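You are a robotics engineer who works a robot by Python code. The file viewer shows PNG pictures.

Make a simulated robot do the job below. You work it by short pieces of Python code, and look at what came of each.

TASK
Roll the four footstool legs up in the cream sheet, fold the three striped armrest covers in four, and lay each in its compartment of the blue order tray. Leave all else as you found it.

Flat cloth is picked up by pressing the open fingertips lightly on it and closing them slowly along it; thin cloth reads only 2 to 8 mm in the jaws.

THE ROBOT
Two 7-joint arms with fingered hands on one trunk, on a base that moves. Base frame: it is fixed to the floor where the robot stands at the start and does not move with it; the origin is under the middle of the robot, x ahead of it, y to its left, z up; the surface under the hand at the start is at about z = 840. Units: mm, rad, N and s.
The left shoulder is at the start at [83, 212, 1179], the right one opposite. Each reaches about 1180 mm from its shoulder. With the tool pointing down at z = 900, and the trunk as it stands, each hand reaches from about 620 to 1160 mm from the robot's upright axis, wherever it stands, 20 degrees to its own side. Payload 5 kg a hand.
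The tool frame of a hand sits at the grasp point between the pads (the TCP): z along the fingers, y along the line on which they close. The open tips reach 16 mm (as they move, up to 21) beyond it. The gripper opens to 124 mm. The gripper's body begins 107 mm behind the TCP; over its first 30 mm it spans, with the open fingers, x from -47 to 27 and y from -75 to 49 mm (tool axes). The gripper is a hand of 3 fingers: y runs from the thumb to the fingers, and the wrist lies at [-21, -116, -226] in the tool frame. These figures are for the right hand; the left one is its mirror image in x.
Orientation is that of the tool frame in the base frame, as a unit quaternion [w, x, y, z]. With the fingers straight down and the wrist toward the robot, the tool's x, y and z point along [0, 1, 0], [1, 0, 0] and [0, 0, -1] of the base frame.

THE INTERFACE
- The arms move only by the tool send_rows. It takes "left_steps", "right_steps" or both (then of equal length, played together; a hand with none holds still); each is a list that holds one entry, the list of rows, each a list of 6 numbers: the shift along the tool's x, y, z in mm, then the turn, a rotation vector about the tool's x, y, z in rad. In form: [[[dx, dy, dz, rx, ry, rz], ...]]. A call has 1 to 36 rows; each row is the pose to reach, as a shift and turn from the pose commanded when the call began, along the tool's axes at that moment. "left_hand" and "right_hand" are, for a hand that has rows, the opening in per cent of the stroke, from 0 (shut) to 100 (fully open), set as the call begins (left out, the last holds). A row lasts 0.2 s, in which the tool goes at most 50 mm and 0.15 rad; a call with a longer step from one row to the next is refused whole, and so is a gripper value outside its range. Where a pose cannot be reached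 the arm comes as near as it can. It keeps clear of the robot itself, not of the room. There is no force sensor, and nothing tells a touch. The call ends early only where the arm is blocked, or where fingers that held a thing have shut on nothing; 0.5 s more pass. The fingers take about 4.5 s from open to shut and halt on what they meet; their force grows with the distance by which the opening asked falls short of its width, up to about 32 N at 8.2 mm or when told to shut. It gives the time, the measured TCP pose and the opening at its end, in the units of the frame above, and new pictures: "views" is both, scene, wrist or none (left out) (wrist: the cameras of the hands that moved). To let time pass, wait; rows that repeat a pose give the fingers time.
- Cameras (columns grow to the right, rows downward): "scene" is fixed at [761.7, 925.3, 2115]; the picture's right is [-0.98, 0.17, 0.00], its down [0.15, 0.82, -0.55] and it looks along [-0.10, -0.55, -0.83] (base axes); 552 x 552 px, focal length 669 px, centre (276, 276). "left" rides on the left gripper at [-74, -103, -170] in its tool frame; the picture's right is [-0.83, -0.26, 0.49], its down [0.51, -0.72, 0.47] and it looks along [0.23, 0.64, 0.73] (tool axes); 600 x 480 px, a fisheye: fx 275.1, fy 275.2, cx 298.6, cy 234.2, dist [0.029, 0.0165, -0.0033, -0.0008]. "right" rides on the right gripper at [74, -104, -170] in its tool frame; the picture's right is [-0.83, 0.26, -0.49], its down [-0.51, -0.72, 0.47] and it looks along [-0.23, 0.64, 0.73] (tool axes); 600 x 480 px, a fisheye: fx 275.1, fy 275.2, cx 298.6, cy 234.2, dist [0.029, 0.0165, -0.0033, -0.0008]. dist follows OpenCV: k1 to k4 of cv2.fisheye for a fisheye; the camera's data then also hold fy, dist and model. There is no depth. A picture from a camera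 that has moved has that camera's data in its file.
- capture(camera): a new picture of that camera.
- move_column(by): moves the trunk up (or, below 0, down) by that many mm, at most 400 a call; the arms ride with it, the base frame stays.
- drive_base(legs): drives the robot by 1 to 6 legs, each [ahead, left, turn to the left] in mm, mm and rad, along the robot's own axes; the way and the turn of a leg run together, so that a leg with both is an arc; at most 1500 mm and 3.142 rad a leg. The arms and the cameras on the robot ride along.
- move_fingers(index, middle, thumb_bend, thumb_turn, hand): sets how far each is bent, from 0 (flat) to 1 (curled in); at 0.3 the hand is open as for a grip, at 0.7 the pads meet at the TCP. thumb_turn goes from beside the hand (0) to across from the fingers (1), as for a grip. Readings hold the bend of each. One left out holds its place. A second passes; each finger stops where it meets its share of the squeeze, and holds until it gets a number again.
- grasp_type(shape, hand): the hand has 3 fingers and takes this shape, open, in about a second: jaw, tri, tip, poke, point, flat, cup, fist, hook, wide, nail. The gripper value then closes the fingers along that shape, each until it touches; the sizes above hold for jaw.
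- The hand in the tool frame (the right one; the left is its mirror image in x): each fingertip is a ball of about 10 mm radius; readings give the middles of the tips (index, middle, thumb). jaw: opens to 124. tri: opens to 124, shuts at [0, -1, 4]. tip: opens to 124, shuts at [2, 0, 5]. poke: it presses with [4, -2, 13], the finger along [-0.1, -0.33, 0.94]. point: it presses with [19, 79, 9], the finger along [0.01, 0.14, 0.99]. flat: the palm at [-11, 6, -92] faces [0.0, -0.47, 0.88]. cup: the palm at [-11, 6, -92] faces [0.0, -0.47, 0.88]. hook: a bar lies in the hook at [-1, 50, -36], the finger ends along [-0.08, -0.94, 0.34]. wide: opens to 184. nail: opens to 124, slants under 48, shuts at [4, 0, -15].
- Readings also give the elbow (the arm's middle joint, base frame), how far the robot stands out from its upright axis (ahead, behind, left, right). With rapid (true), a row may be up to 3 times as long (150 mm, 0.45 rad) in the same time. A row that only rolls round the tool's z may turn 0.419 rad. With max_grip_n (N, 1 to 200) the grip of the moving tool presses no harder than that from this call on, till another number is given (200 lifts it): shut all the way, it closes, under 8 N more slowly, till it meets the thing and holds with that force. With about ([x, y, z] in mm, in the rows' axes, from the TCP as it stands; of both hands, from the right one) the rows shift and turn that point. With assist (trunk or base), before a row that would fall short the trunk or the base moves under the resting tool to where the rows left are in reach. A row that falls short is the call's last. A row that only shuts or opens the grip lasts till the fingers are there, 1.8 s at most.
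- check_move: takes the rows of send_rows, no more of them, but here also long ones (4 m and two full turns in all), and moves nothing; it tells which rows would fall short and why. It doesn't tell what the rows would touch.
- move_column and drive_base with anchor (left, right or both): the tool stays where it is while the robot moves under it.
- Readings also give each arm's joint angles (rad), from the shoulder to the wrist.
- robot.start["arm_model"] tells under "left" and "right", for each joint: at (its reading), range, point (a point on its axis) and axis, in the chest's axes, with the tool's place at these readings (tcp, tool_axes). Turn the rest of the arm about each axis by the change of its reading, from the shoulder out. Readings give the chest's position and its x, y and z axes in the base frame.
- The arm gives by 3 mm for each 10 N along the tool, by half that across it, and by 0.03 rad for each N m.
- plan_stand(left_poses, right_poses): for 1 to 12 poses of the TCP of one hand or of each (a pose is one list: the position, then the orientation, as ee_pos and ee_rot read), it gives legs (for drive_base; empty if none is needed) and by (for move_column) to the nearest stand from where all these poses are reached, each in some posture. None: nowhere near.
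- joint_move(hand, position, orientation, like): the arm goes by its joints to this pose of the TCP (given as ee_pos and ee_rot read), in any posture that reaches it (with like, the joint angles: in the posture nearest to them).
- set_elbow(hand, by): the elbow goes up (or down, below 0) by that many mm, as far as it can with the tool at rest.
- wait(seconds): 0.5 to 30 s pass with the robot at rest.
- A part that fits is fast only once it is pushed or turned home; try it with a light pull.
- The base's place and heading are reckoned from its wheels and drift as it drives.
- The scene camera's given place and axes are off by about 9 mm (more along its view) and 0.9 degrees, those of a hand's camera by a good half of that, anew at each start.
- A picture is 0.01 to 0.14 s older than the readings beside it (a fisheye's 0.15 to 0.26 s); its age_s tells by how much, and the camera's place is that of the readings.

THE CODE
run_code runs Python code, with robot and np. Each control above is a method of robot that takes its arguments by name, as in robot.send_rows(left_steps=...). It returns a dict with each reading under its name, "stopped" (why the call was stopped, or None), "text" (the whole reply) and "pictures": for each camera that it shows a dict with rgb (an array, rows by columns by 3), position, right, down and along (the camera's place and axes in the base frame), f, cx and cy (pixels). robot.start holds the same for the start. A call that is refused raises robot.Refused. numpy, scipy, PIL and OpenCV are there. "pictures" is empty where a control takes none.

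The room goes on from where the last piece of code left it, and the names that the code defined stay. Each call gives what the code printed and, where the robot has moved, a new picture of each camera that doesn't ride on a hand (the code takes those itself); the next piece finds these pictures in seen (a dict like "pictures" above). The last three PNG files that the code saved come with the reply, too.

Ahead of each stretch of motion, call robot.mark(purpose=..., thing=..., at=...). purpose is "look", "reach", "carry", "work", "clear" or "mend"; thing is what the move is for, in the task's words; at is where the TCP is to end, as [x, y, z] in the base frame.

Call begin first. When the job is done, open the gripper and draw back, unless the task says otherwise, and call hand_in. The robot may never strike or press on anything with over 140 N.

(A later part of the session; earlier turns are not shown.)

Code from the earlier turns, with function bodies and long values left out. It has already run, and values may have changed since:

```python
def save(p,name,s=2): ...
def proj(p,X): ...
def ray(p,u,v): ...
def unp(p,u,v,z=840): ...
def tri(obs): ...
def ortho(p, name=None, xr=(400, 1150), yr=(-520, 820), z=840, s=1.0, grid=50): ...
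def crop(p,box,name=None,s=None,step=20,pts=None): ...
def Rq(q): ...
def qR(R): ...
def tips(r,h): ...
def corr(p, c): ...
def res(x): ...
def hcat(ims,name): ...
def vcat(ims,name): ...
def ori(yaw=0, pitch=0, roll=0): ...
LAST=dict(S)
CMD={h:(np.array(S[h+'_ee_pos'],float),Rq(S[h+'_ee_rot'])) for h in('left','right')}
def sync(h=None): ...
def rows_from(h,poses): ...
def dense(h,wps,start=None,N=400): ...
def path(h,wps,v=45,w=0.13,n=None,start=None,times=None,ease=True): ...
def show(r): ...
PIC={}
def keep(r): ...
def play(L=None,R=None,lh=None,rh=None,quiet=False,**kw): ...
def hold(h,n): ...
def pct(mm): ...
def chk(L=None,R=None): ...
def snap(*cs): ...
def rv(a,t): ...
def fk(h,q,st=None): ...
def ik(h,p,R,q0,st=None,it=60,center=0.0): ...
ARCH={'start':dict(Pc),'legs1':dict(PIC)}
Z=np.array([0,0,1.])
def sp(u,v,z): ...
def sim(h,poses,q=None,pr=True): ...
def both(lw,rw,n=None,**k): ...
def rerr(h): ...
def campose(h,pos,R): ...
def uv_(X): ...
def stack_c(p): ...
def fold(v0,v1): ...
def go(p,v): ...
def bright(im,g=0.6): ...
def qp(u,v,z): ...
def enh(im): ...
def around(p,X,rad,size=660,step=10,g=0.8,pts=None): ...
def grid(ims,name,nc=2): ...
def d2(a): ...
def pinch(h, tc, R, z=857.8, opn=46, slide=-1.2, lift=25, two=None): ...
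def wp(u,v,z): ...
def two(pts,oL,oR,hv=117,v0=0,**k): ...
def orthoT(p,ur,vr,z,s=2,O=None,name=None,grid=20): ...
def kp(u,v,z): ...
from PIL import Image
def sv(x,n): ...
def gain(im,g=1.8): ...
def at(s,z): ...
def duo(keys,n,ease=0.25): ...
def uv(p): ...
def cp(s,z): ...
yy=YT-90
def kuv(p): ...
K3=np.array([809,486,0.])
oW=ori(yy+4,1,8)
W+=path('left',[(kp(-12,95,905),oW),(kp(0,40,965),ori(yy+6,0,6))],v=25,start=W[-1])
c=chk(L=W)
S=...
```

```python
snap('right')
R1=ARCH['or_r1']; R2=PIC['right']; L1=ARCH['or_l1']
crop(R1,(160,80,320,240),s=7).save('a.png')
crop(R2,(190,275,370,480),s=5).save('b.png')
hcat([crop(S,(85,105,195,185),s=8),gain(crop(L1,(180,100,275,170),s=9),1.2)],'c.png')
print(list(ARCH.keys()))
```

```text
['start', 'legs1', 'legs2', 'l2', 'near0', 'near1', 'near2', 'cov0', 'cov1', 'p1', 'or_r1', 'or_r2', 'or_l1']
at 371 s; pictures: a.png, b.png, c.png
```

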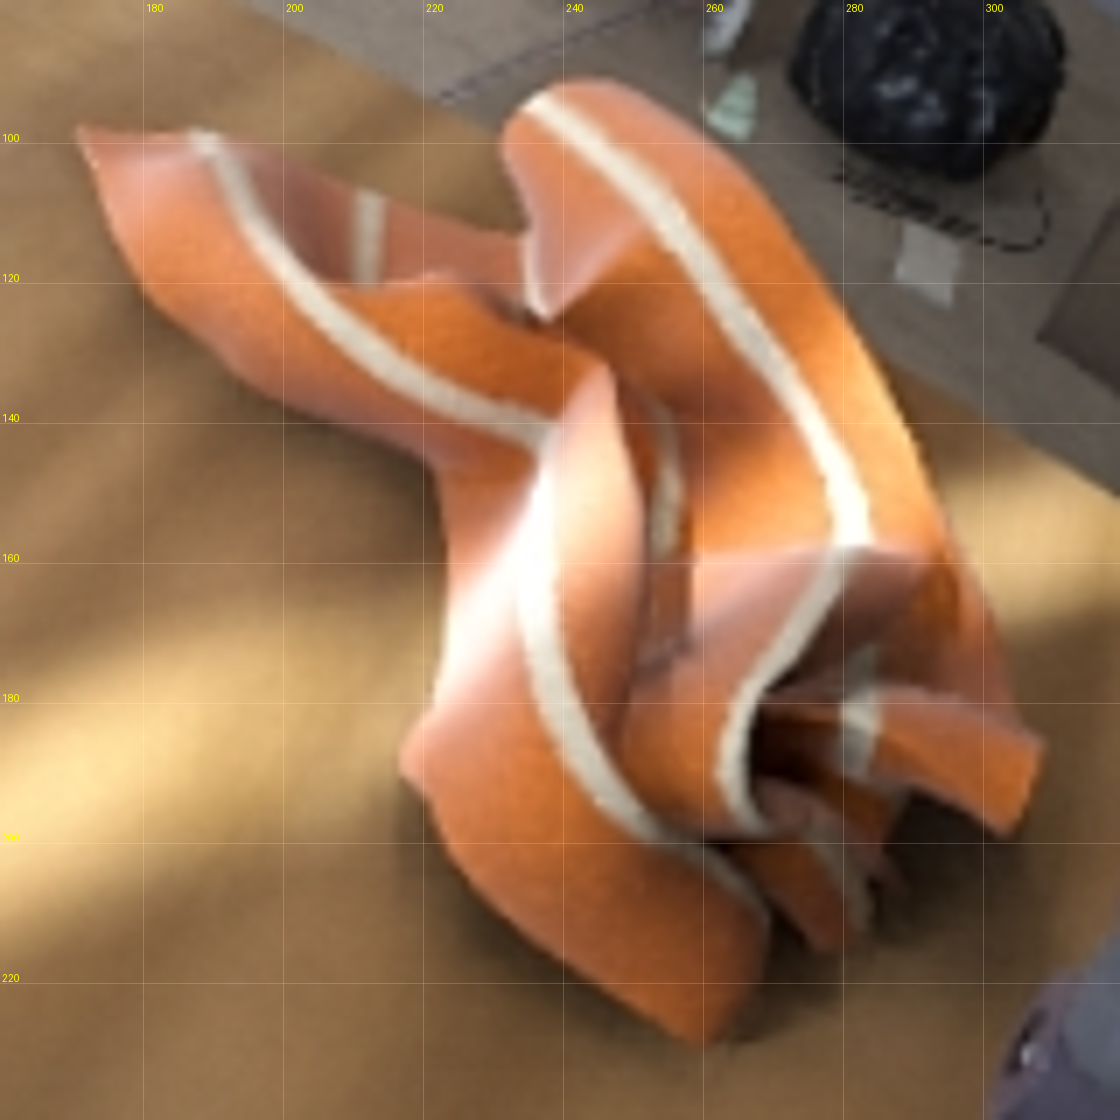

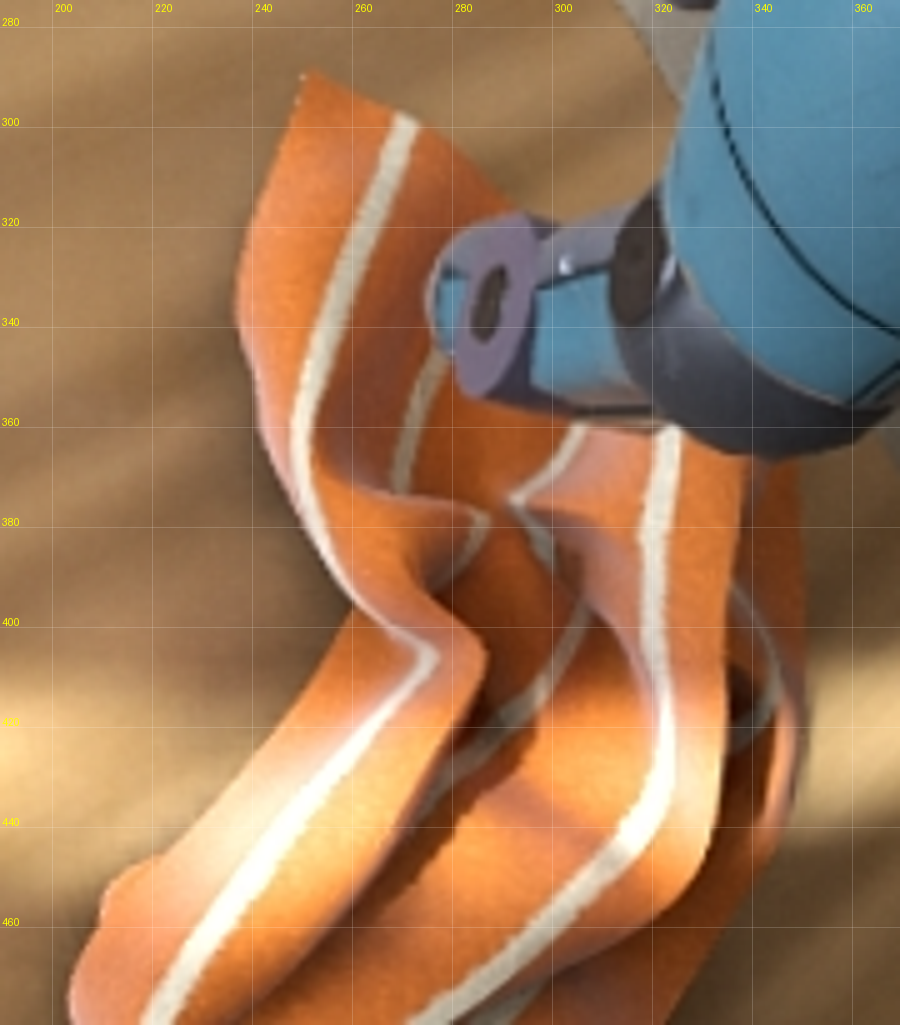

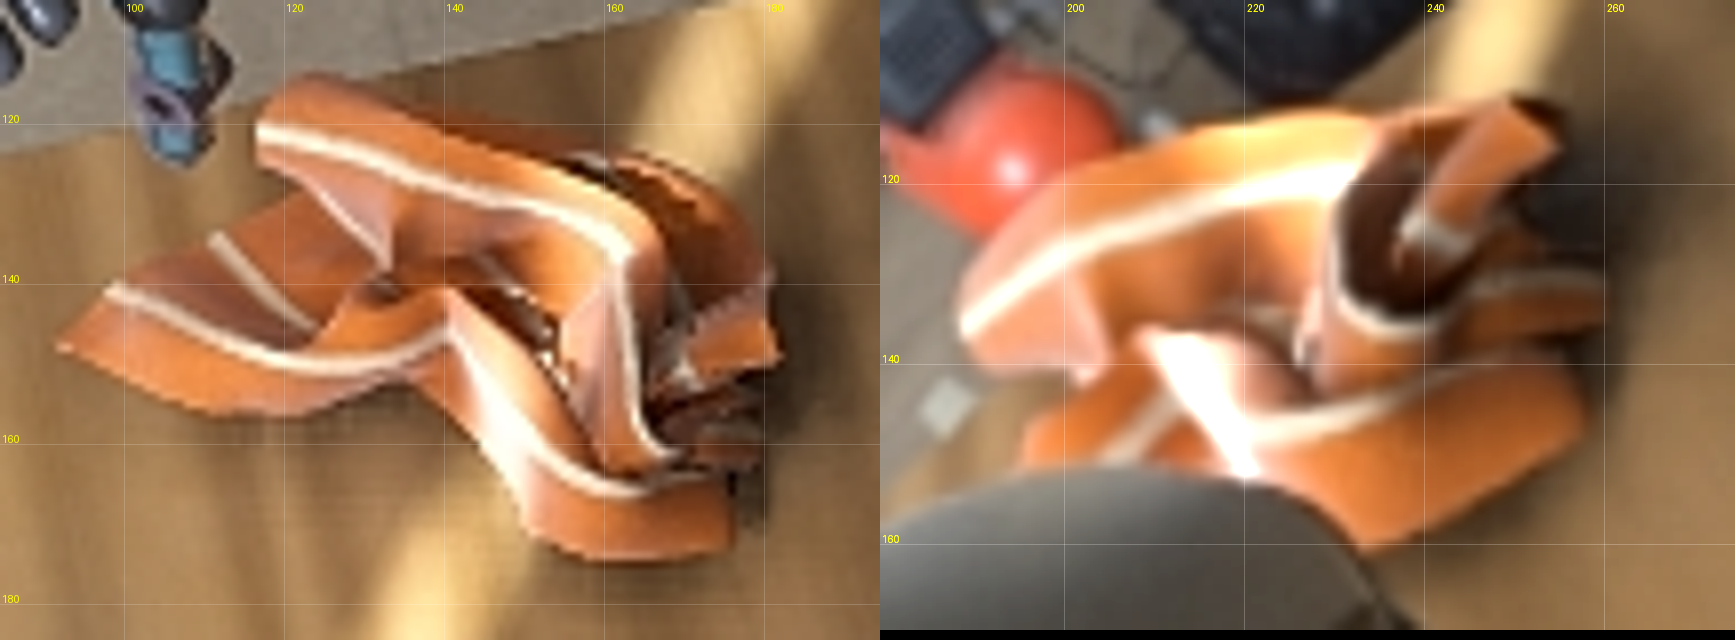

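```python
S=PIC['scene']
P={'O1':[(R1,170.5,98),(R2,251,288),(S,91.5,148)],
's1 end':[(R1,188,98.5),(R2,271,298),(S,98,140.5)],
's2 end':[(R1,212,107),(S,111,134)],
'O2':[(R1,260,229),(S,176,173),(L1,258,146)],
's1 end O2':[(R1,269,211),(S,175,163.5),(L1,251,138)],
'O3':[(R1,303,199),(S,182.5,149.5),(L1,255,116)],
'kink s1':[(R1,237,143),(R2,275,406),(S,141,146)],
'edge bump':[(R1,217,188),(R2,211,455),(S,150,168)]}
for k,o in P.items():
    X,e=tri(o); print(k,X.round(1),e)
def curve(p1,pts1,p2,pts2):
    pts2=np.array(pts2,float); tt=np.linspace(0,len(pts2)-1,150)
    Q=np.c_[np.interp(tt,range(len(pts2)),pts2[:,0]),np.interp(tt,range(len(pts2)),pts2[:,1])]
    for l in pts1:
        b=min((tri([(p1,*l),(p2,*q)]) for q in Q),key=lambda x:x[1].sum()); print('  ',l,b[0].round(),b[1])
print('side edge near O1'); curve(R2,[(247,301),(241,316),(237,334),(240,352)],R1,[(170.5,98),(175,111),(180,121),(189,129),(195,135),(210,141),(221,146)])
print('stripe1 near O1'); curve(R2,[(267,308),(260,324),(254,342),(250,362)],R1,[(188,98.5),(194,110),(202,122),(213,132),(226,138),(237,142)])
print('side edge near O2'); curve(R1,[(250,224),(238,216),(227,207),(221,194)],S,[(176,173),(168,174.5),(160,174.5),(153,173),(150,169)])
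print('stripe1 near O2'); curve(R1,[(262,204),(252,198),(243,189),(238,177)],S,[(175,163.5),(168,164.5),(162,165.5),(156,163.5),(150,159),(146,153)])
print('stripe4'); curve(R1,[(268,198),(264,190),(267,180),(275,169)],S,[(169,161.5),(165.5,159.5),(164,154),(163,146),(162,138)])
ortho(R2,'a.png',xr=(920,1080),yr=(-450,-290),z=847,s=6,grid=20)
```

```text
O1 [1027.2 -363.9  851. ] [4.6 4.1 1.6]
s1 end [1008.2 -381.5  856. ] [4.6 4.  0.7]
s2 end [ 974.8 -396.5  856.6] [2.5 2.5]
O2 [ 816.5 -245.8  844.8] [2.6 1.6 4.2]
s1 end O2 [ 818.3 -268.4  854.5] [2.8 1.4 1.8]
O3 [ 792.8 -297.7  872.3] [1.7 1.4 1.9]
kink s1 [ 897.6 -328.6  869.7] [4.1 3.3 0.8]
edge bump [ 879.6 -251.4  861.5] [6.  3.2 3.9]
side edge near O1
   (247, 301) [1015. -366.  830.] [0. 0.]
   (241, 316) [ 998. -348.  836.] [0. 0.]
   (237, 334) [ 980. -333.  844.] [0.1 0.1]
   (240, 352) [ 960. -328.  843.] [0.1 0.1]
stripe1 near O1
   (267, 308) [ 997. -381.  843.] [0.1 0.1]
   (260, 324) [ 981. -360.  852.] [0. 0.]
   (254, 342) [ 964. -342.  858.] [0. 0.]
   (250, 362) [ 946. -327.  865.] [0.1 0.1]
side edge near O2
   (250, 224) [ 831. -254.  833.] [0. 0.]
   (238, 216) [ 848. -261.  826.] [0. 0.]
   (227, 207) [ 867. -287.  804.] [0.1 0.1]
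   (221, 194) [ 873. -235.  865.] [0. 0.]
stripe1 near O2
   (262, 204) [ 832. -257.  866.] [0.1 0.1]
   (252, 198) [ 845. -257.  865.] [0. 0.]
   (243, 189) [ 859. -268.  859.] [0.1 0.1]
   (238, 177) [ 873. -287.  855.] [0. 0.]
stripe4
   (268, 198) [ 831. -255.  879.] [0. 0.]
   (264, 190) [ 839. -272.  872.] [0. 0.]
   (267, 180) [ 843. -334.  842.] [0. 0.]
   (275, 169) [ 842. -345.  856.] [0. 0.]
at 371 s; pictures: a.png
```

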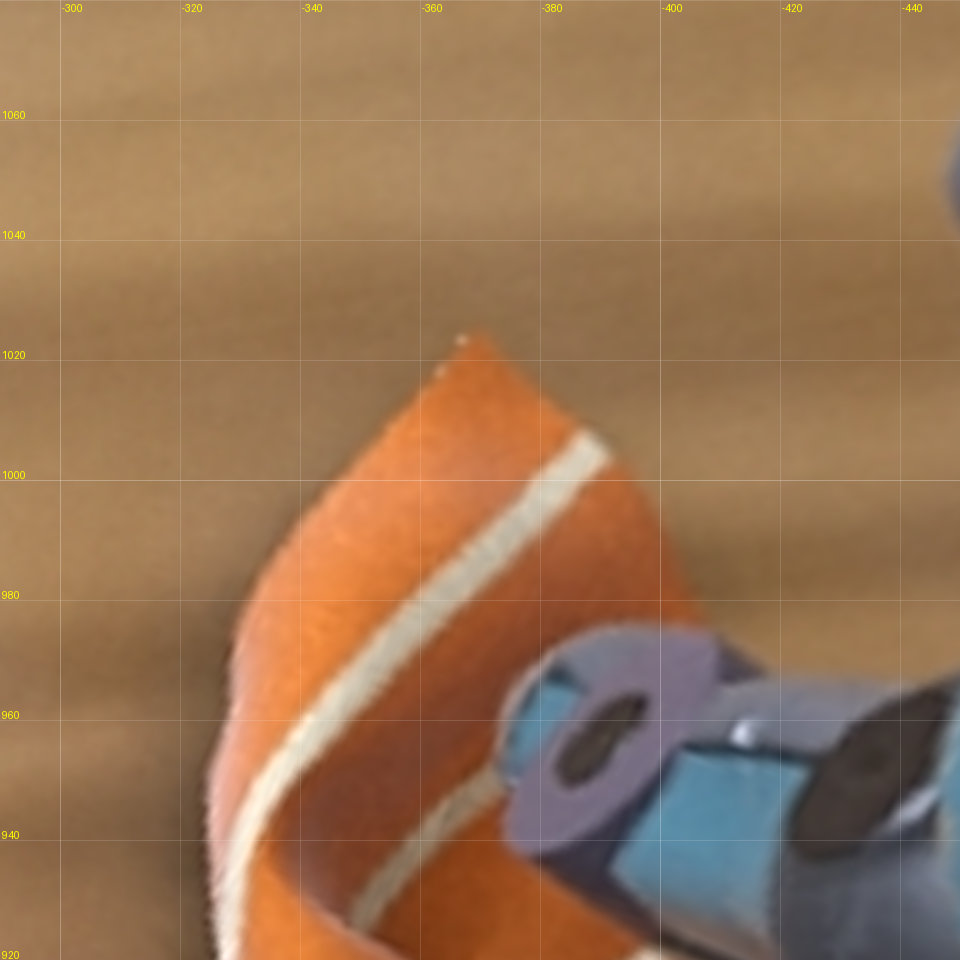

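```python
O1=np.array([1025.7,-370.7,0]); f1=np.array([-0.707,0.707,0]); f2=np.array([-0.707,-0.707,0])
tc=O1+23*f1+19*f2
RO=ori(-45,0.9)
robot.mark(purpose='reach',thing='orange armrest cover',at=[float(tc[0]),float(tc[1]),858.])
Lw=path('left',[(np.array([780,380,1000.]),ori(-55,0,3)),(np.array([750,-40,985.]),ori(-5,0))],v=42)
n=len(Lw)
Rw=path('right',[(tc+Z*905,RO),(tc+Z*880,RO)],n=n)
print(n,len(Rw))
c=chk(L=Lw,R=Rw); sim('left',Lw)
if 'every row' in c['text']:
    r=play(L=Lw,R=Rw,lh=pct(44),rh=pct(48),views='both')
    snap('right','left')
    ortho(PIC['right'],'a.png',xr=(940,1060),yr=(-430,-310),z=846,s=7,grid=20)
    print(tips(r,'right').round(1))
    Image.fromarray(PIC['left']['rgb']).resize((1200,960),Image.LANCZOS).save('l.png')
```

```text
16 16
every row is in reach
left fingertips at the last pose, as now bent (base frame): [[779.0, -52.0, 980.0], [780.0, -28.0, 980.0], [719.0, -37.0, 981.0]]
right fingertips at the last pose, as now bent (base frame): [[1026.0, -385.0, 876.0], [1009.0, -404.0, 876.0], [971.0, -343.0, 876.0]]
left max err 0.2 0.001 lowest elbow [ 327.  624. 1153.] end q [ 2.14  0.52 -1.53  1.89  0.98 -1.44  1.32] end elbow [ 516.  417. 1188.]
t 374.9 stopped: None
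  left [750.2, -39.7, 984.9] err [ 0.2  0.3 -0.1] rot err 0.001 w 42.9 J [ 2.12  0.52 -1.52  1.89  0.97 -1.44  1.31] elb [ 516.  417. 1186.]
  right [996.1, -368.8, 880.3] err [ 0.1 -0.9  0.3] rot err 0.004 w 47.7 J [ 2.3   0.57 -2.13  1.1  -1.91  1.09 -1.64] elb [ 499. -443. 1236.]
[[1025.6 -385.9  875.5]
 [1007.9 -405.   875.7]
 [ 971.8 -344.1  876. ]]
at 375 s; pictures: scene, a.png, l.png
```

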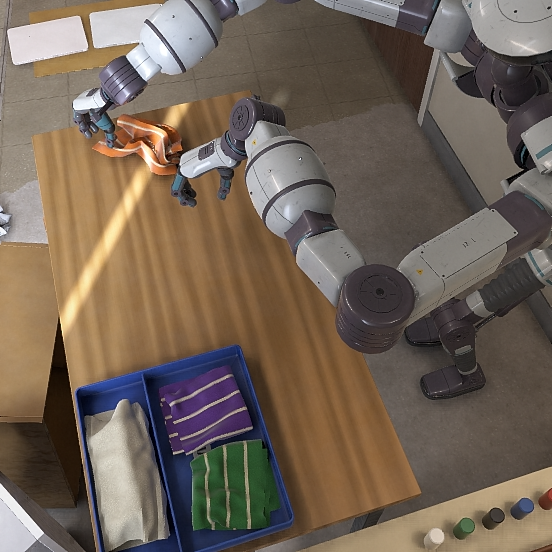

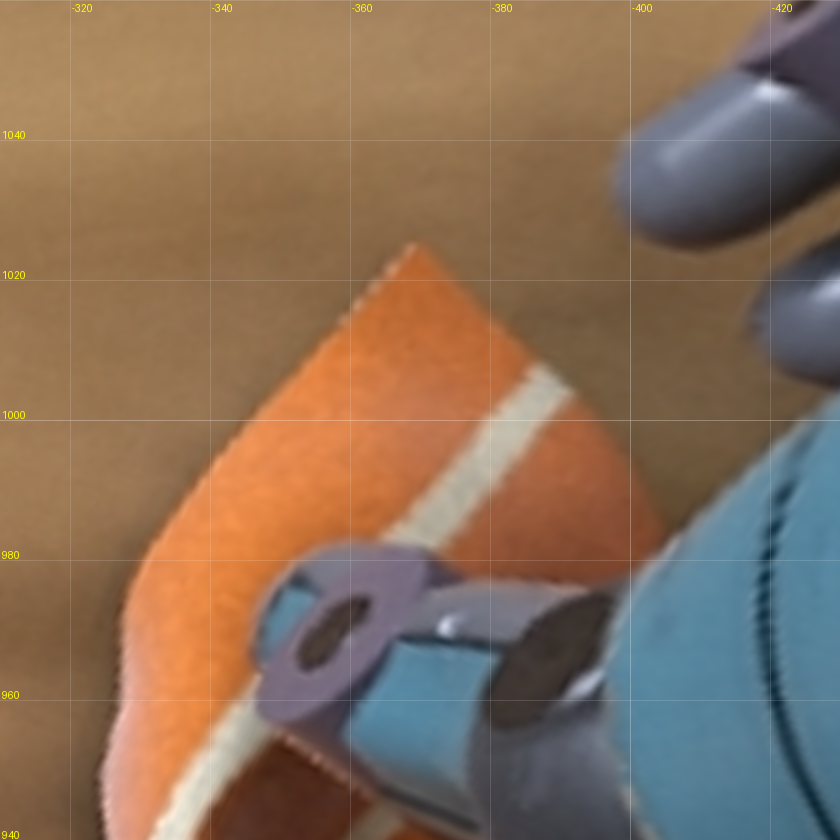

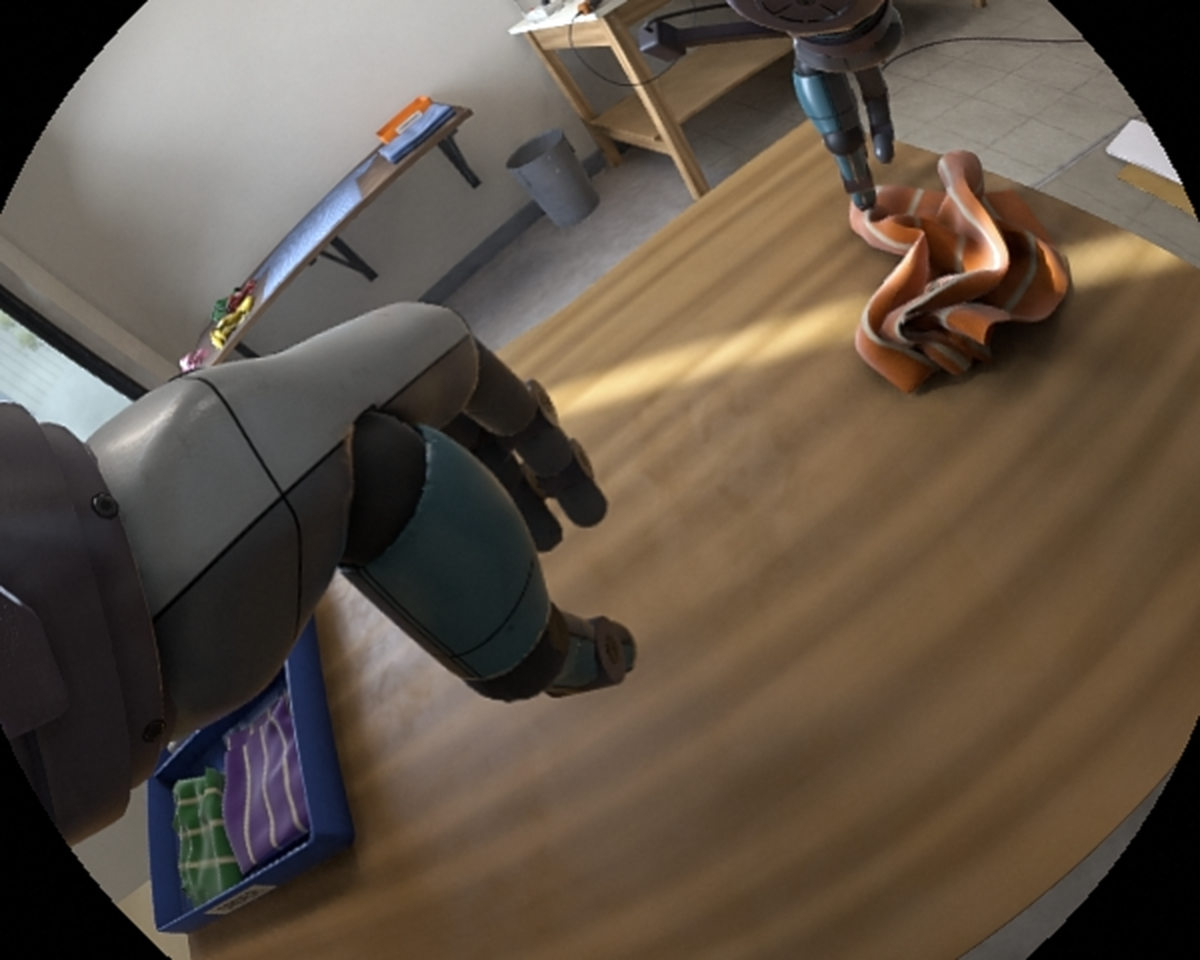

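```python
ARCH['or_l2']=PIC['left']
ims=pinch('right',tc[:2]+np.array([0,0.7]),RO,z=857.5,opn=48,slide=-1.2)
p=CMD['right'][0].copy()
r=play(R=path('right',[(p+np.array([4,-3,32.]),RO)],v=12),views='both')
snap('left','right')
hcat([i.crop((190,180,390,400)).resize((600,660),Image.LANCZOS) for i in list(ims)+[Image.fromarray(PIC['right']['rgb'])]],'a.png')
crop(PIC['left'],(400,50,550,210),s=7).save('l.png')
```

```text
down [995.9, -367.8, 861.6] [856.7 856.9 858.1] [0.0042 0.0017 0.0014]
shut [989.2, -360.3, 862.1] 0.0 [[9.3, 5.3, 5.9], [-15.2, 3.2, 4.1], [-0.3, -13.3, 4.8]]
t 379.8 stopped: None
  left [750.4, -39.9, 985.0] err [0.4 0.1 0. ] rot err 0.001 w 42.9 J [ 2.12  0.52 -1.52  1.89  0.97 -1.44  1.31] elb [ 516.  417. 1186.]
  right [992.8, -363.9, 890.3] err [-0.4 -0.5  0.5] rot err 0.004 w 0.0 J [ 2.31  0.57 -2.12  1.12 -1.92  1.11 -1.63] elb [ 497. -446. 1241.]
at 380 s; pictures: scene, a.png, l.png
```

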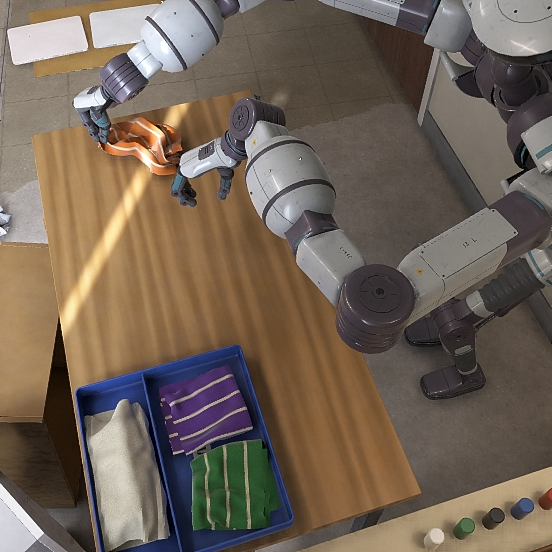

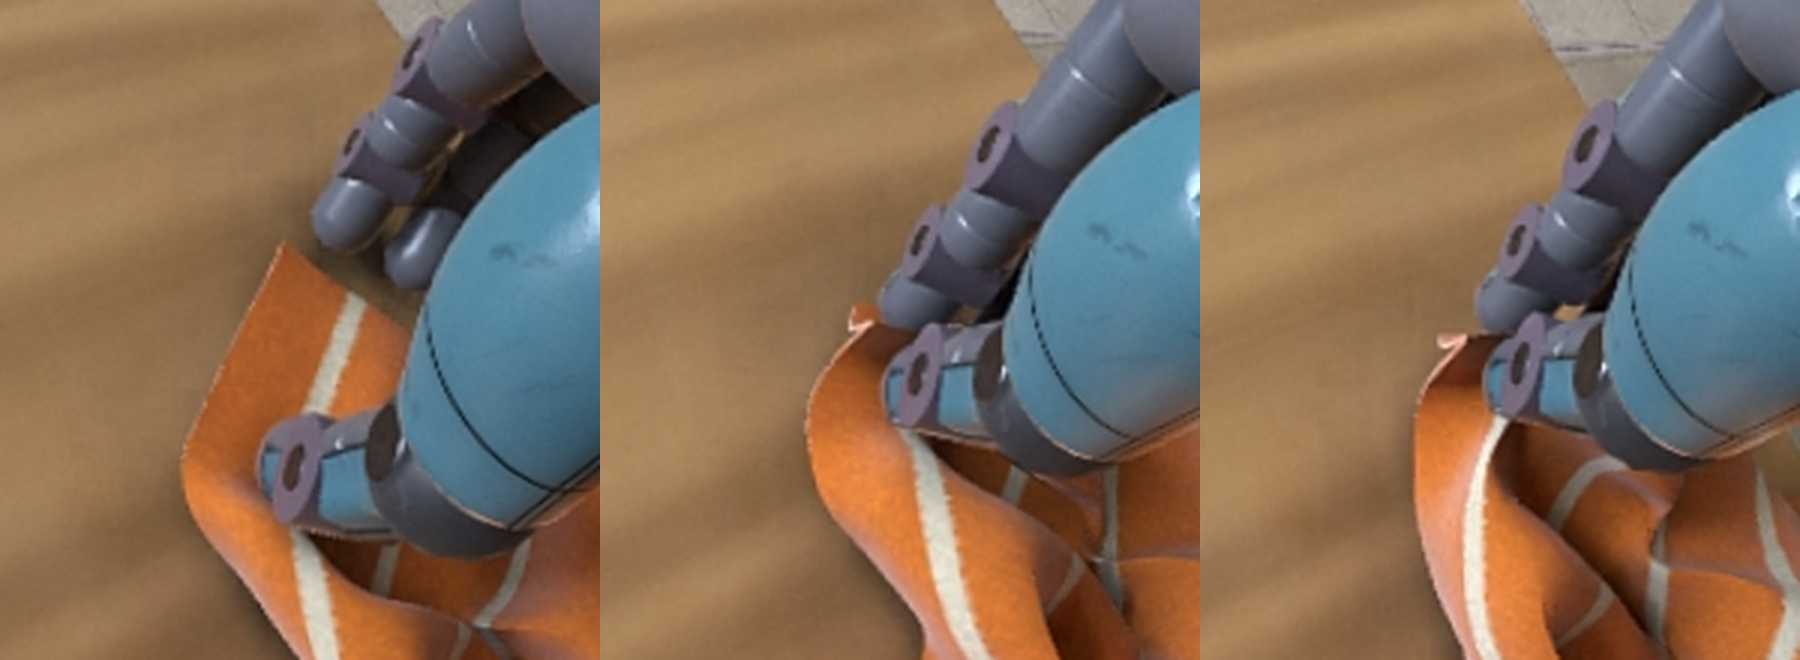

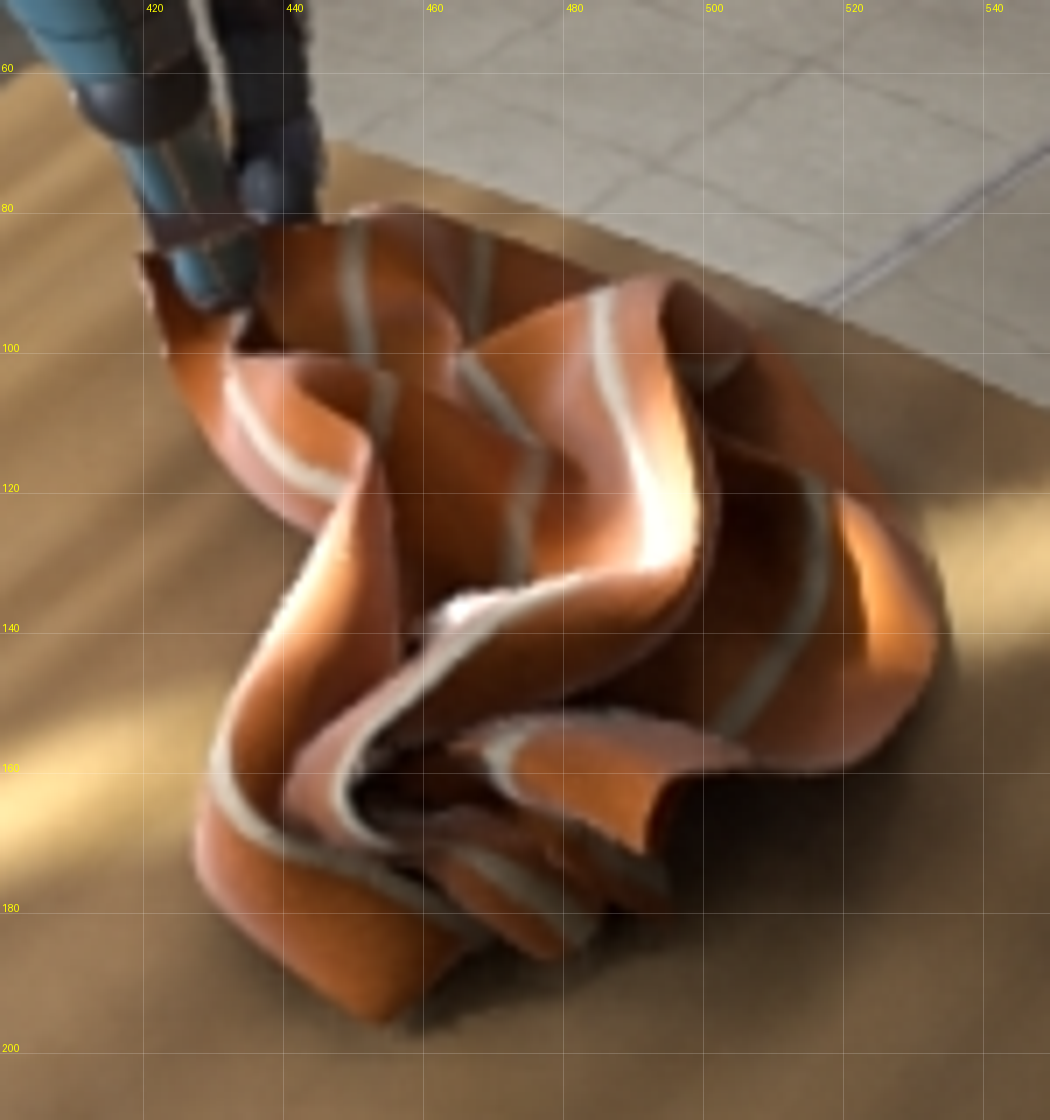

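```python
robot.mark(purpose='reach',thing='orange armrest cover',at=[835.,-250.,858.])
pr,Rr=CMD['right']
Lw=path('left',[(np.array([805,-200,935.]),ori(2,0)),(np.array([825,-243,905.]),ori(3,0))],v=30)
n=len(Lw)
Rw=path('right',[(pr+np.array([-4,2,-2.]),ori(-25,0,22))],n=n)
print(n,len(Rw))
c=chk(L=Lw,R=Rw); sim('right',Rw)
if 'every row' in c['text']:
    r=play(L=Lw,R=Rw,views='both')
    snap('right','left')
    Lp=PIC['left']
    print(tips(r,'left').round(1))
    Image.fromarray(Lp['rgb']).resize((1200,960),Image.LANCZOS).save('l.png')
    gain(crop(Lp,(260,220,420,360),s=7),1.3).save('a.png')
```

```text
10 10
every row is in reach
left fingertips at the last pose, as now bent (base frame): [[856.0, -250.0, 900.0], [855.0, -226.0, 900.0], [792.0, -245.0, 901.0]]
right fingertips at the last pose, as now bent (base frame): [[998.0, -353.0, 888.0], [985.0, -373.0, 879.0], [979.0, -355.0, 885.0]]
right max err 0.2 0.001 lowest elbow [ 434. -537. 1209.] end q [ 2.24  0.81 -2.    1.25 -1.81  0.62 -1.92] end elbow [ 434. -537. 1209.]
t 382.5 stopped: None
  left [825.0, -242.7, 904.5] err [ 0.   0.3 -0.5] rot err 0.004 w 42.9 J [ 2.05  0.03 -1.59  1.34  0.88 -1.42  1.42] elb [ 561.  189. 1147.]
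  right [989.0, -362.0, 888.1] err [-0.2 -0.6  0.3] rot err 0.004 w 0.0 J [ 2.26  0.81 -2.02  1.25 -1.8   0.62 -1.91] elb [ 435. -536. 1212.]
[[ 856.2 -250.2  899.7]
 [ 854.7 -226.6  899.9]
 [ 791.8 -243.8  901.3]]
at 383 s; pictures: scene, l.png, a.png
```

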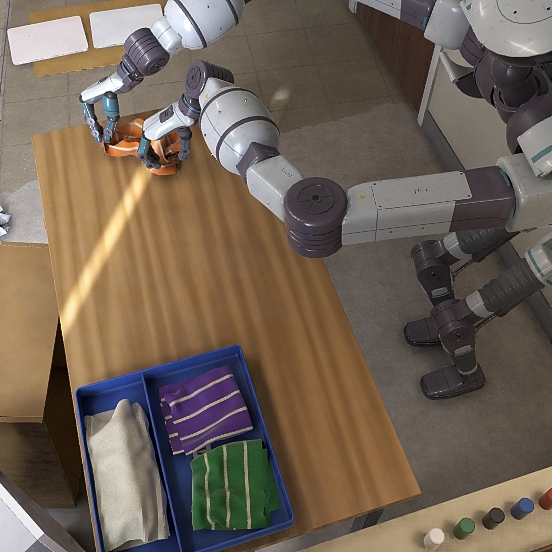

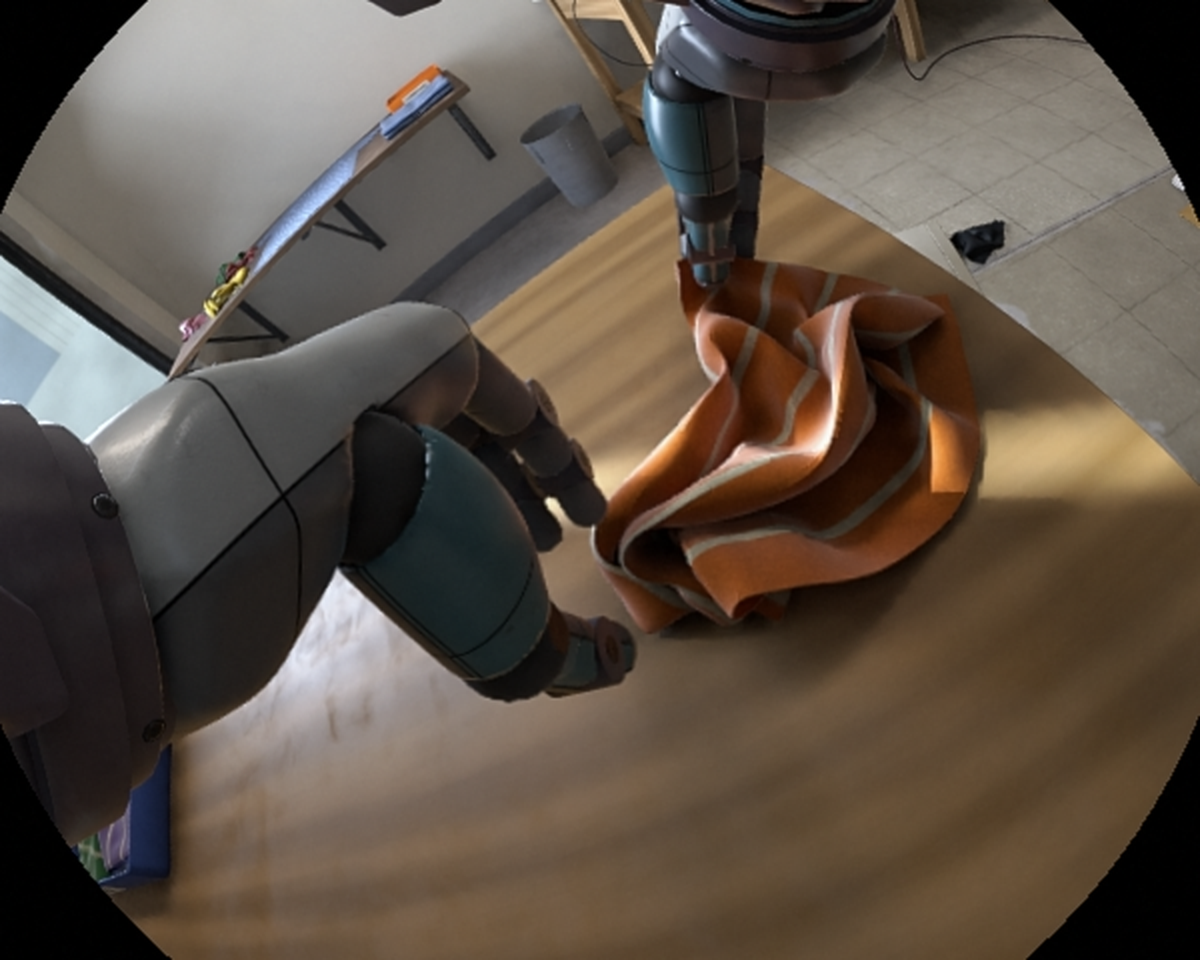

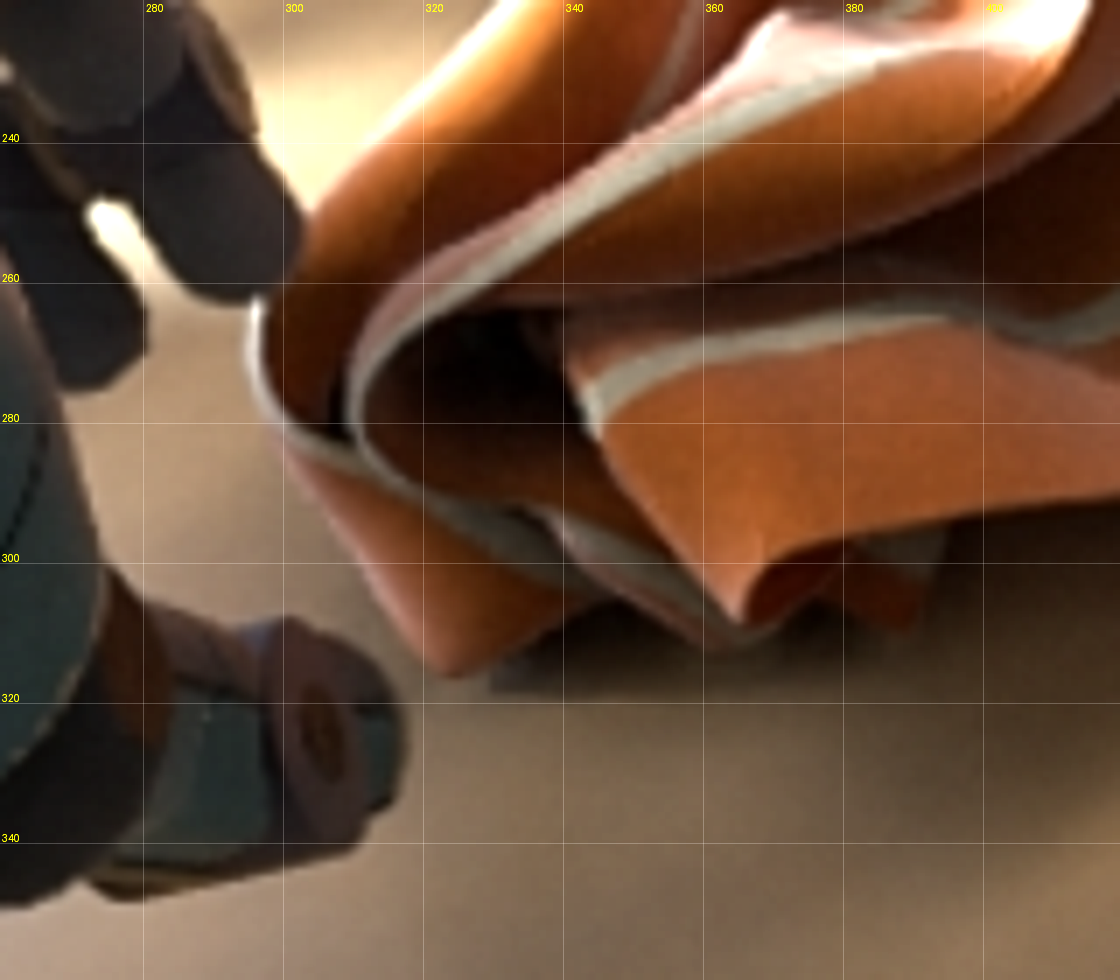

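```python
L2=ARCH['or_l2']
print('O2',tri([(Lp,324,316),(L2,454,195.5)]), tri([(Lp,324,316),(L2,454,195.5),(R1,260,229)]))
print('s1end',tri([(Lp,342,304),(L2,468,183)]))
print('stripe1'); curve(Lp,[(330,298),(318,290),(308,285),(300,281),(296,272),(297,263)],L2,[(470,183),(462,179),(450,174),(440,170),(433,165),(431,159),(432,150),(438,139)])
print('stripe1 R1'); curve(Lp,[(330,298),(318,290),(308,285),(300,281),(296,272),(297,263)],R1,[(269,211),(262,204),(252,198),(243,189),(238,177),(235,165)])
print('edge L2/R1'); curve(L2,[(445,190),(436,183),(429,176),(427.5,168)],R1,[(260,229),(250,224),(238,216),(227,207),(221,194),(217,188)])
print('edge on table',[unp(L2,*q,844).round() for q in [(454,195.5),(445,190),(436,183),(429,176)]])
print('edge on table R1',[unp(R1,*q,844).round() for q in [(260,229),(250,224),(238,216),(227,207),(221,194)]])
print('stripe4'); curve(Lp,[(320,290),(314,286),(310,278),(315,267),(330,257)],L2,[(460,170),(452,168),(448.5,163),(452,155),(460,146),(470,136)])
print('O3',tri([(Lp,365,308),(L2,492,171)]))
```

```text
O2 (array([ 816.5, -243.3,  846.9]), array([0.4, 0.4])) (array([ 817.8, -243.5,  845.3]), array([1.3, 0.5, 1.2]))
s1end (array([ 814.8, -266.2,  856.5]), array([0.9, 0.9]))
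stripe1
   (330, 298) [ 822. -260.  864.] [0.1 0.1]
   (318, 290) [ 832. -253.  869.] [0.1 0.1]
   (308, 285) [ 838. -247.  874.] [0.1 0.1]
   (300, 281) [ 843. -242.  879.] [0.1 0.1]
   (296, 272) [ 853. -241.  880.] [0. 0.]
   (297, 263) [ 860. -244.  881.] [0. 0.]
stripe1 R1
   (330, 298) [ 823. -259.  862.] [0.1 0.1]
   (318, 290) [ 832. -253.  869.] [0.1 0.1]
   (308, 285) [ 838. -246.  874.] [0. 0.]
   (300, 281) [ 843. -242.  878.] [0.1 0.1]
   (296, 272) [ 852. -241.  880.] [0. 0.]
   (297, 263) [ 860. -245.  881.] [0.1 0.1]
edge L2/R1
   (445, 190) [ 832. -240.  847.] [0. 0.]
   (436, 183) [ 848. -237.  850.] [0. 0.]
   (429, 176) [ 862. -236.  853.] [0.1 0.1]
   (427.5, 168) [ 873. -243.  856.] [0. 0.]
edge on table [array([ 819., -245.,  844.]), array([ 834., -241.,  844.]), array([ 852., -240.,  844.]), array([ 869., -241.,  844.])]
edge on table R1 [array([ 819., -245.,  844.]), array([ 831., -243.,  844.]), array([ 847., -243.,  844.]), array([ 863., -246.,  844.]), array([ 877., -258.,  844.])]
stripe4
   (320, 290) [ 825. -258.  880.] [0. 0.]
   (314, 286) [ 831. -254.  882.] [0. 0.]
   (310, 278) [ 836. -255.  887.] [0. 0.]
   (315, 267) [ 829. -269.  910.] [0. 0.]
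   (330, 257) [ 839. -280.  897.] [0. 0.]
O3 (array([ 793.8, -288.5,  880.5]), array([0.8, 0.8]))
at 383 s; pictures: none, as the robot has not moved
```

```python
ARCH['or_l3']=Lp
RP=ori(6,10,-14)
th_t=np.array([0.3,-44,3.0])
def thumb_at(X,R,t=None): return np.array(X,float)-R.apply(th_t if t is None else t)
robot.mark(purpose='reach',thing='orange armrest cover',at=[float(x) for x in thumb_at([823,-249,854],RP).round()])
W=path('left',[(thumb_at([818,-238,886],RP)+np.array([-6,6,14.]),RP),(thumb_at([818,-238,886],RP),RP)],n=6)
c=chk(L=W); sim('left',W)
if 'every row' in c['text']:
    r=play(L=W,lh=pct(70),views='wrist')
    snap('left','right')
    Lp=PIC['left']; r=LAST
    print(tips(r,'left').round(1), r['left_fingertips'])
    gain(crop(Lp,(260,240,420,400),s=7),1.4).save('a.png')
    Image.fromarray(Lp['rgb']).resize((1200,960),Image.LANCZOS).save('l.png')
    for X in [(817,-244,846),(815,-266,856),(832,-253,869),(832,-240,847)]: print(X,np.round(proj(Lp,np.array(X,float)),1))
```

```text
every row is in reach
left fingertips at the last pose, as now bent (base frame): [[892.0, -237.0, 899.0], [890.0, -213.0, 893.0], [829.0, -237.0, 887.0]]
left max err 0.2 0.001 lowest elbow [ 557.  240. 1115.] end q [ 1.98  0.13 -1.59  1.45  0.62 -1.26  1.69] end elbow [ 557.  240. 1115.]
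t 384.4 stopped: None
  left [860.4, -231.6, 896.1] err [ 0.1 -0.3 -0.3] rot err 0.004 w 68.1 J [ 1.98  0.13 -1.59  1.45  0.62 -1.26  1.69] elb [ 557.  240. 1114.]
  right [989.3, -362.2, 887.7] err [ 0.1 -0.8 -0.1] rot err 0.004 w 0.0 J [ 2.26  0.81 -2.02  1.26 -1.8   0.62 -1.91] elb [ 435. -536. 1212.]
[[ 904.7 -235.6  901. ]
 [ 903.5 -210.8  894.9]
 [ 816.  -238.7  884.3]] [[-9.4, 43.5, 4.9], [16.1, 44.8, 5.1], [0.3, -46.3, 4.1]]
(817, -244, 846) [327.4 359.5]
(815, -266, 856) [352.3 351.5]
(832, -253, 869) [329.6 329.6]
(832, -240, 847) [320.3 344. ]
at 385 s; pictures: scene, a.png, l.png
```

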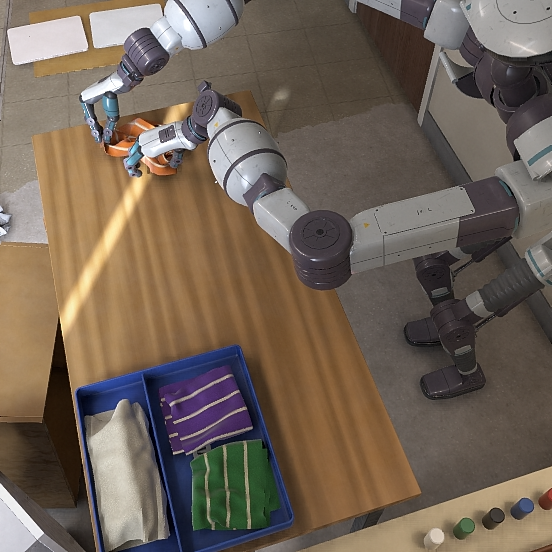

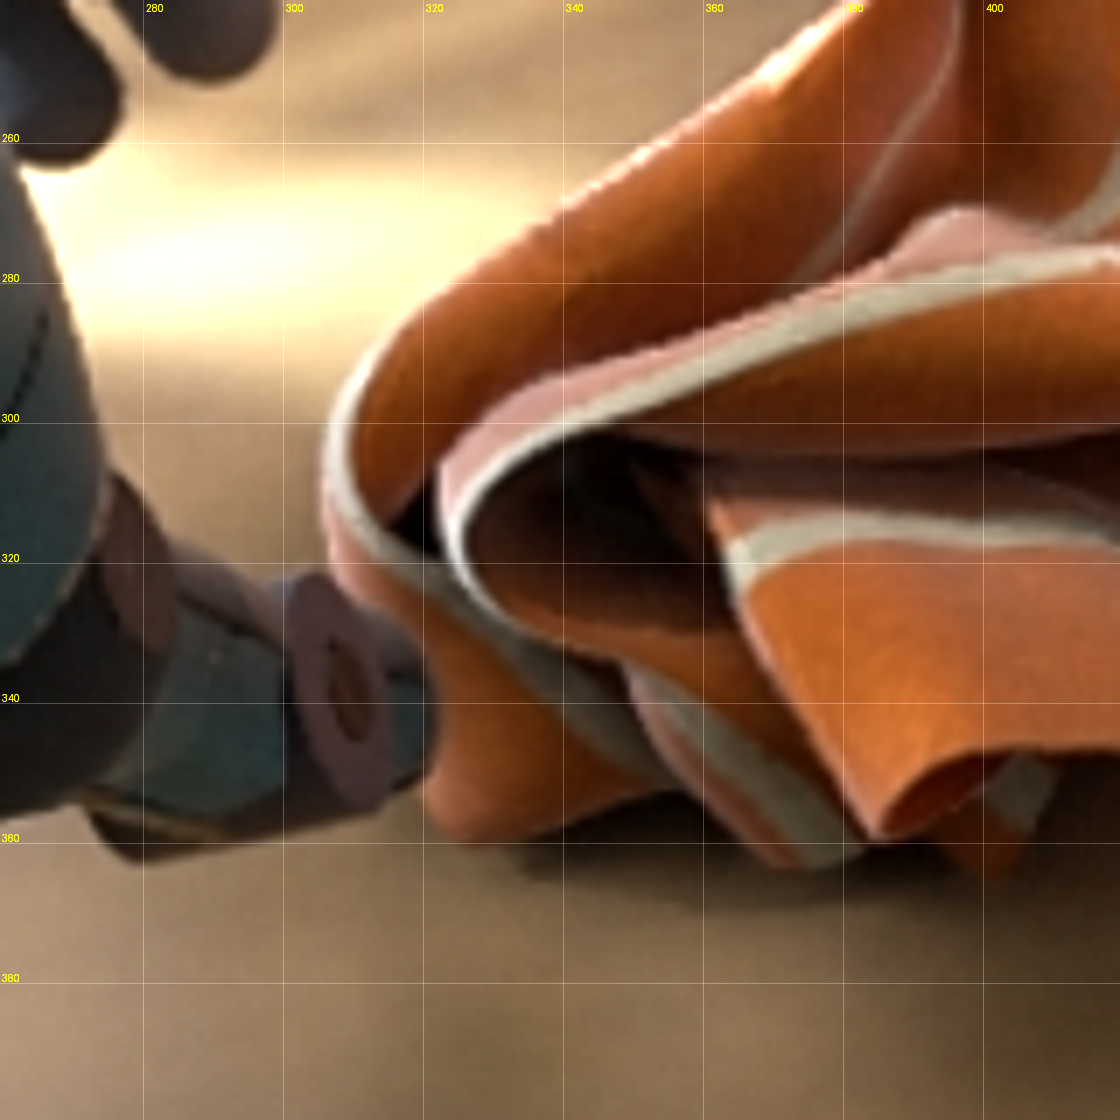

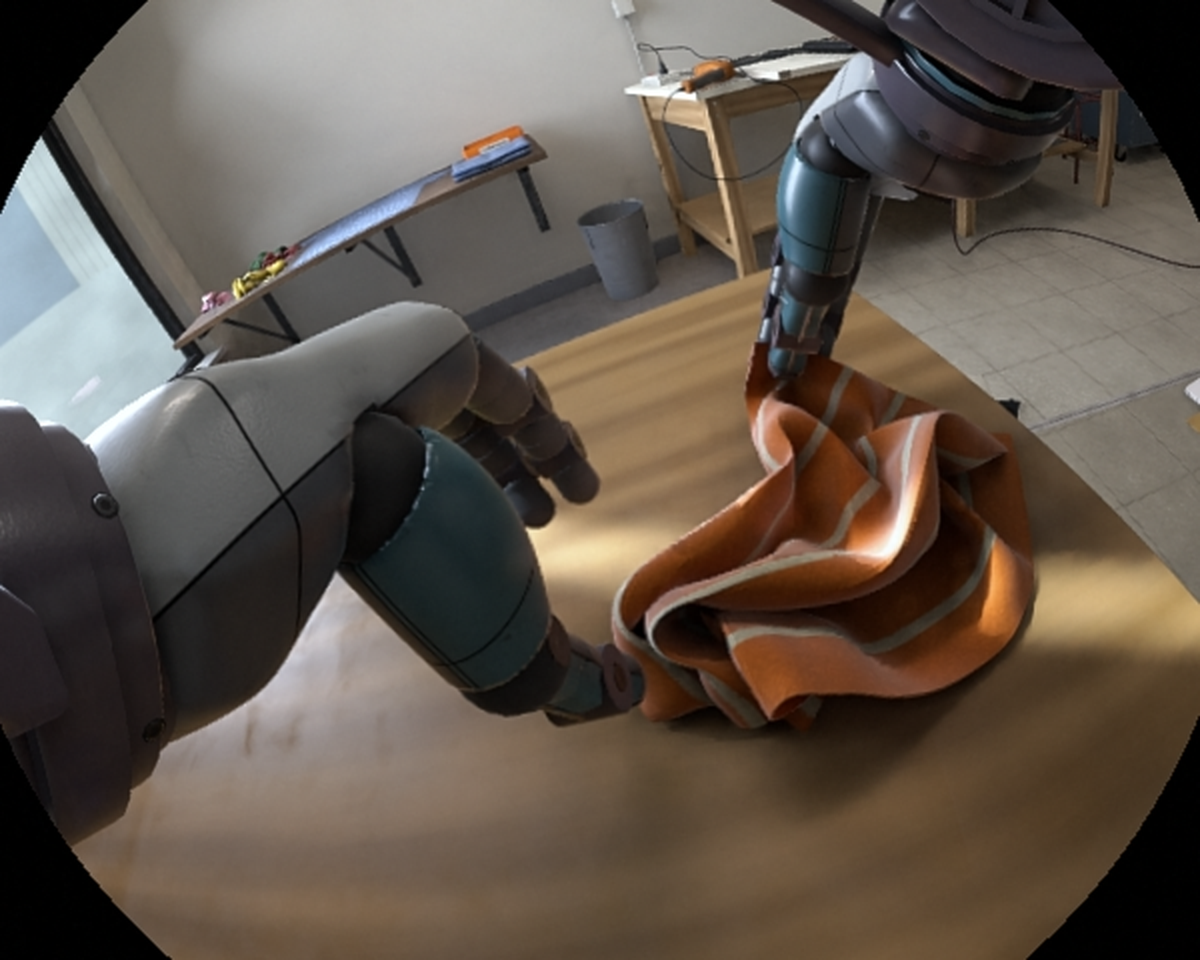

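```python
th_t=np.array([0.3,-46.3,4.1])
W=path('left',[(thumb_at([821,-247.5,869],RP),RP),(thumb_at([823.5,-250.5,852.5],RP),RP)],v=8)
r=play(L=W,views='wrist')
snap('left'); Lp=PIC['left']
print(tips(r,'left').round(1))
gain(crop(Lp,(260,240,420,400),s=7),1.4).save('a.png')
```

```text
t 386.2 stopped: None
  left [867.1, -242.6, 868.0] err [-0.8  0.6  3.7] rot err 0.004 w 68.1 J [ 1.95  0.1  -1.61  1.39  0.6  -1.22  1.69] elb [ 556.  224. 1099.]
  right [988.3, -361.5, 888.9] err [-0.9 -0.1  1.1] rot err 0.004 w 0.0 J [ 2.26  0.81 -2.02  1.25 -1.8   0.62 -1.91] elb [ 435. -536. 1212.]
[[ 911.4 -246.6  872.8]
 [ 910.2 -221.8  866.7]
 [ 822.7 -249.8  856.3]]
at 386 s; pictures: scene, a.png
```

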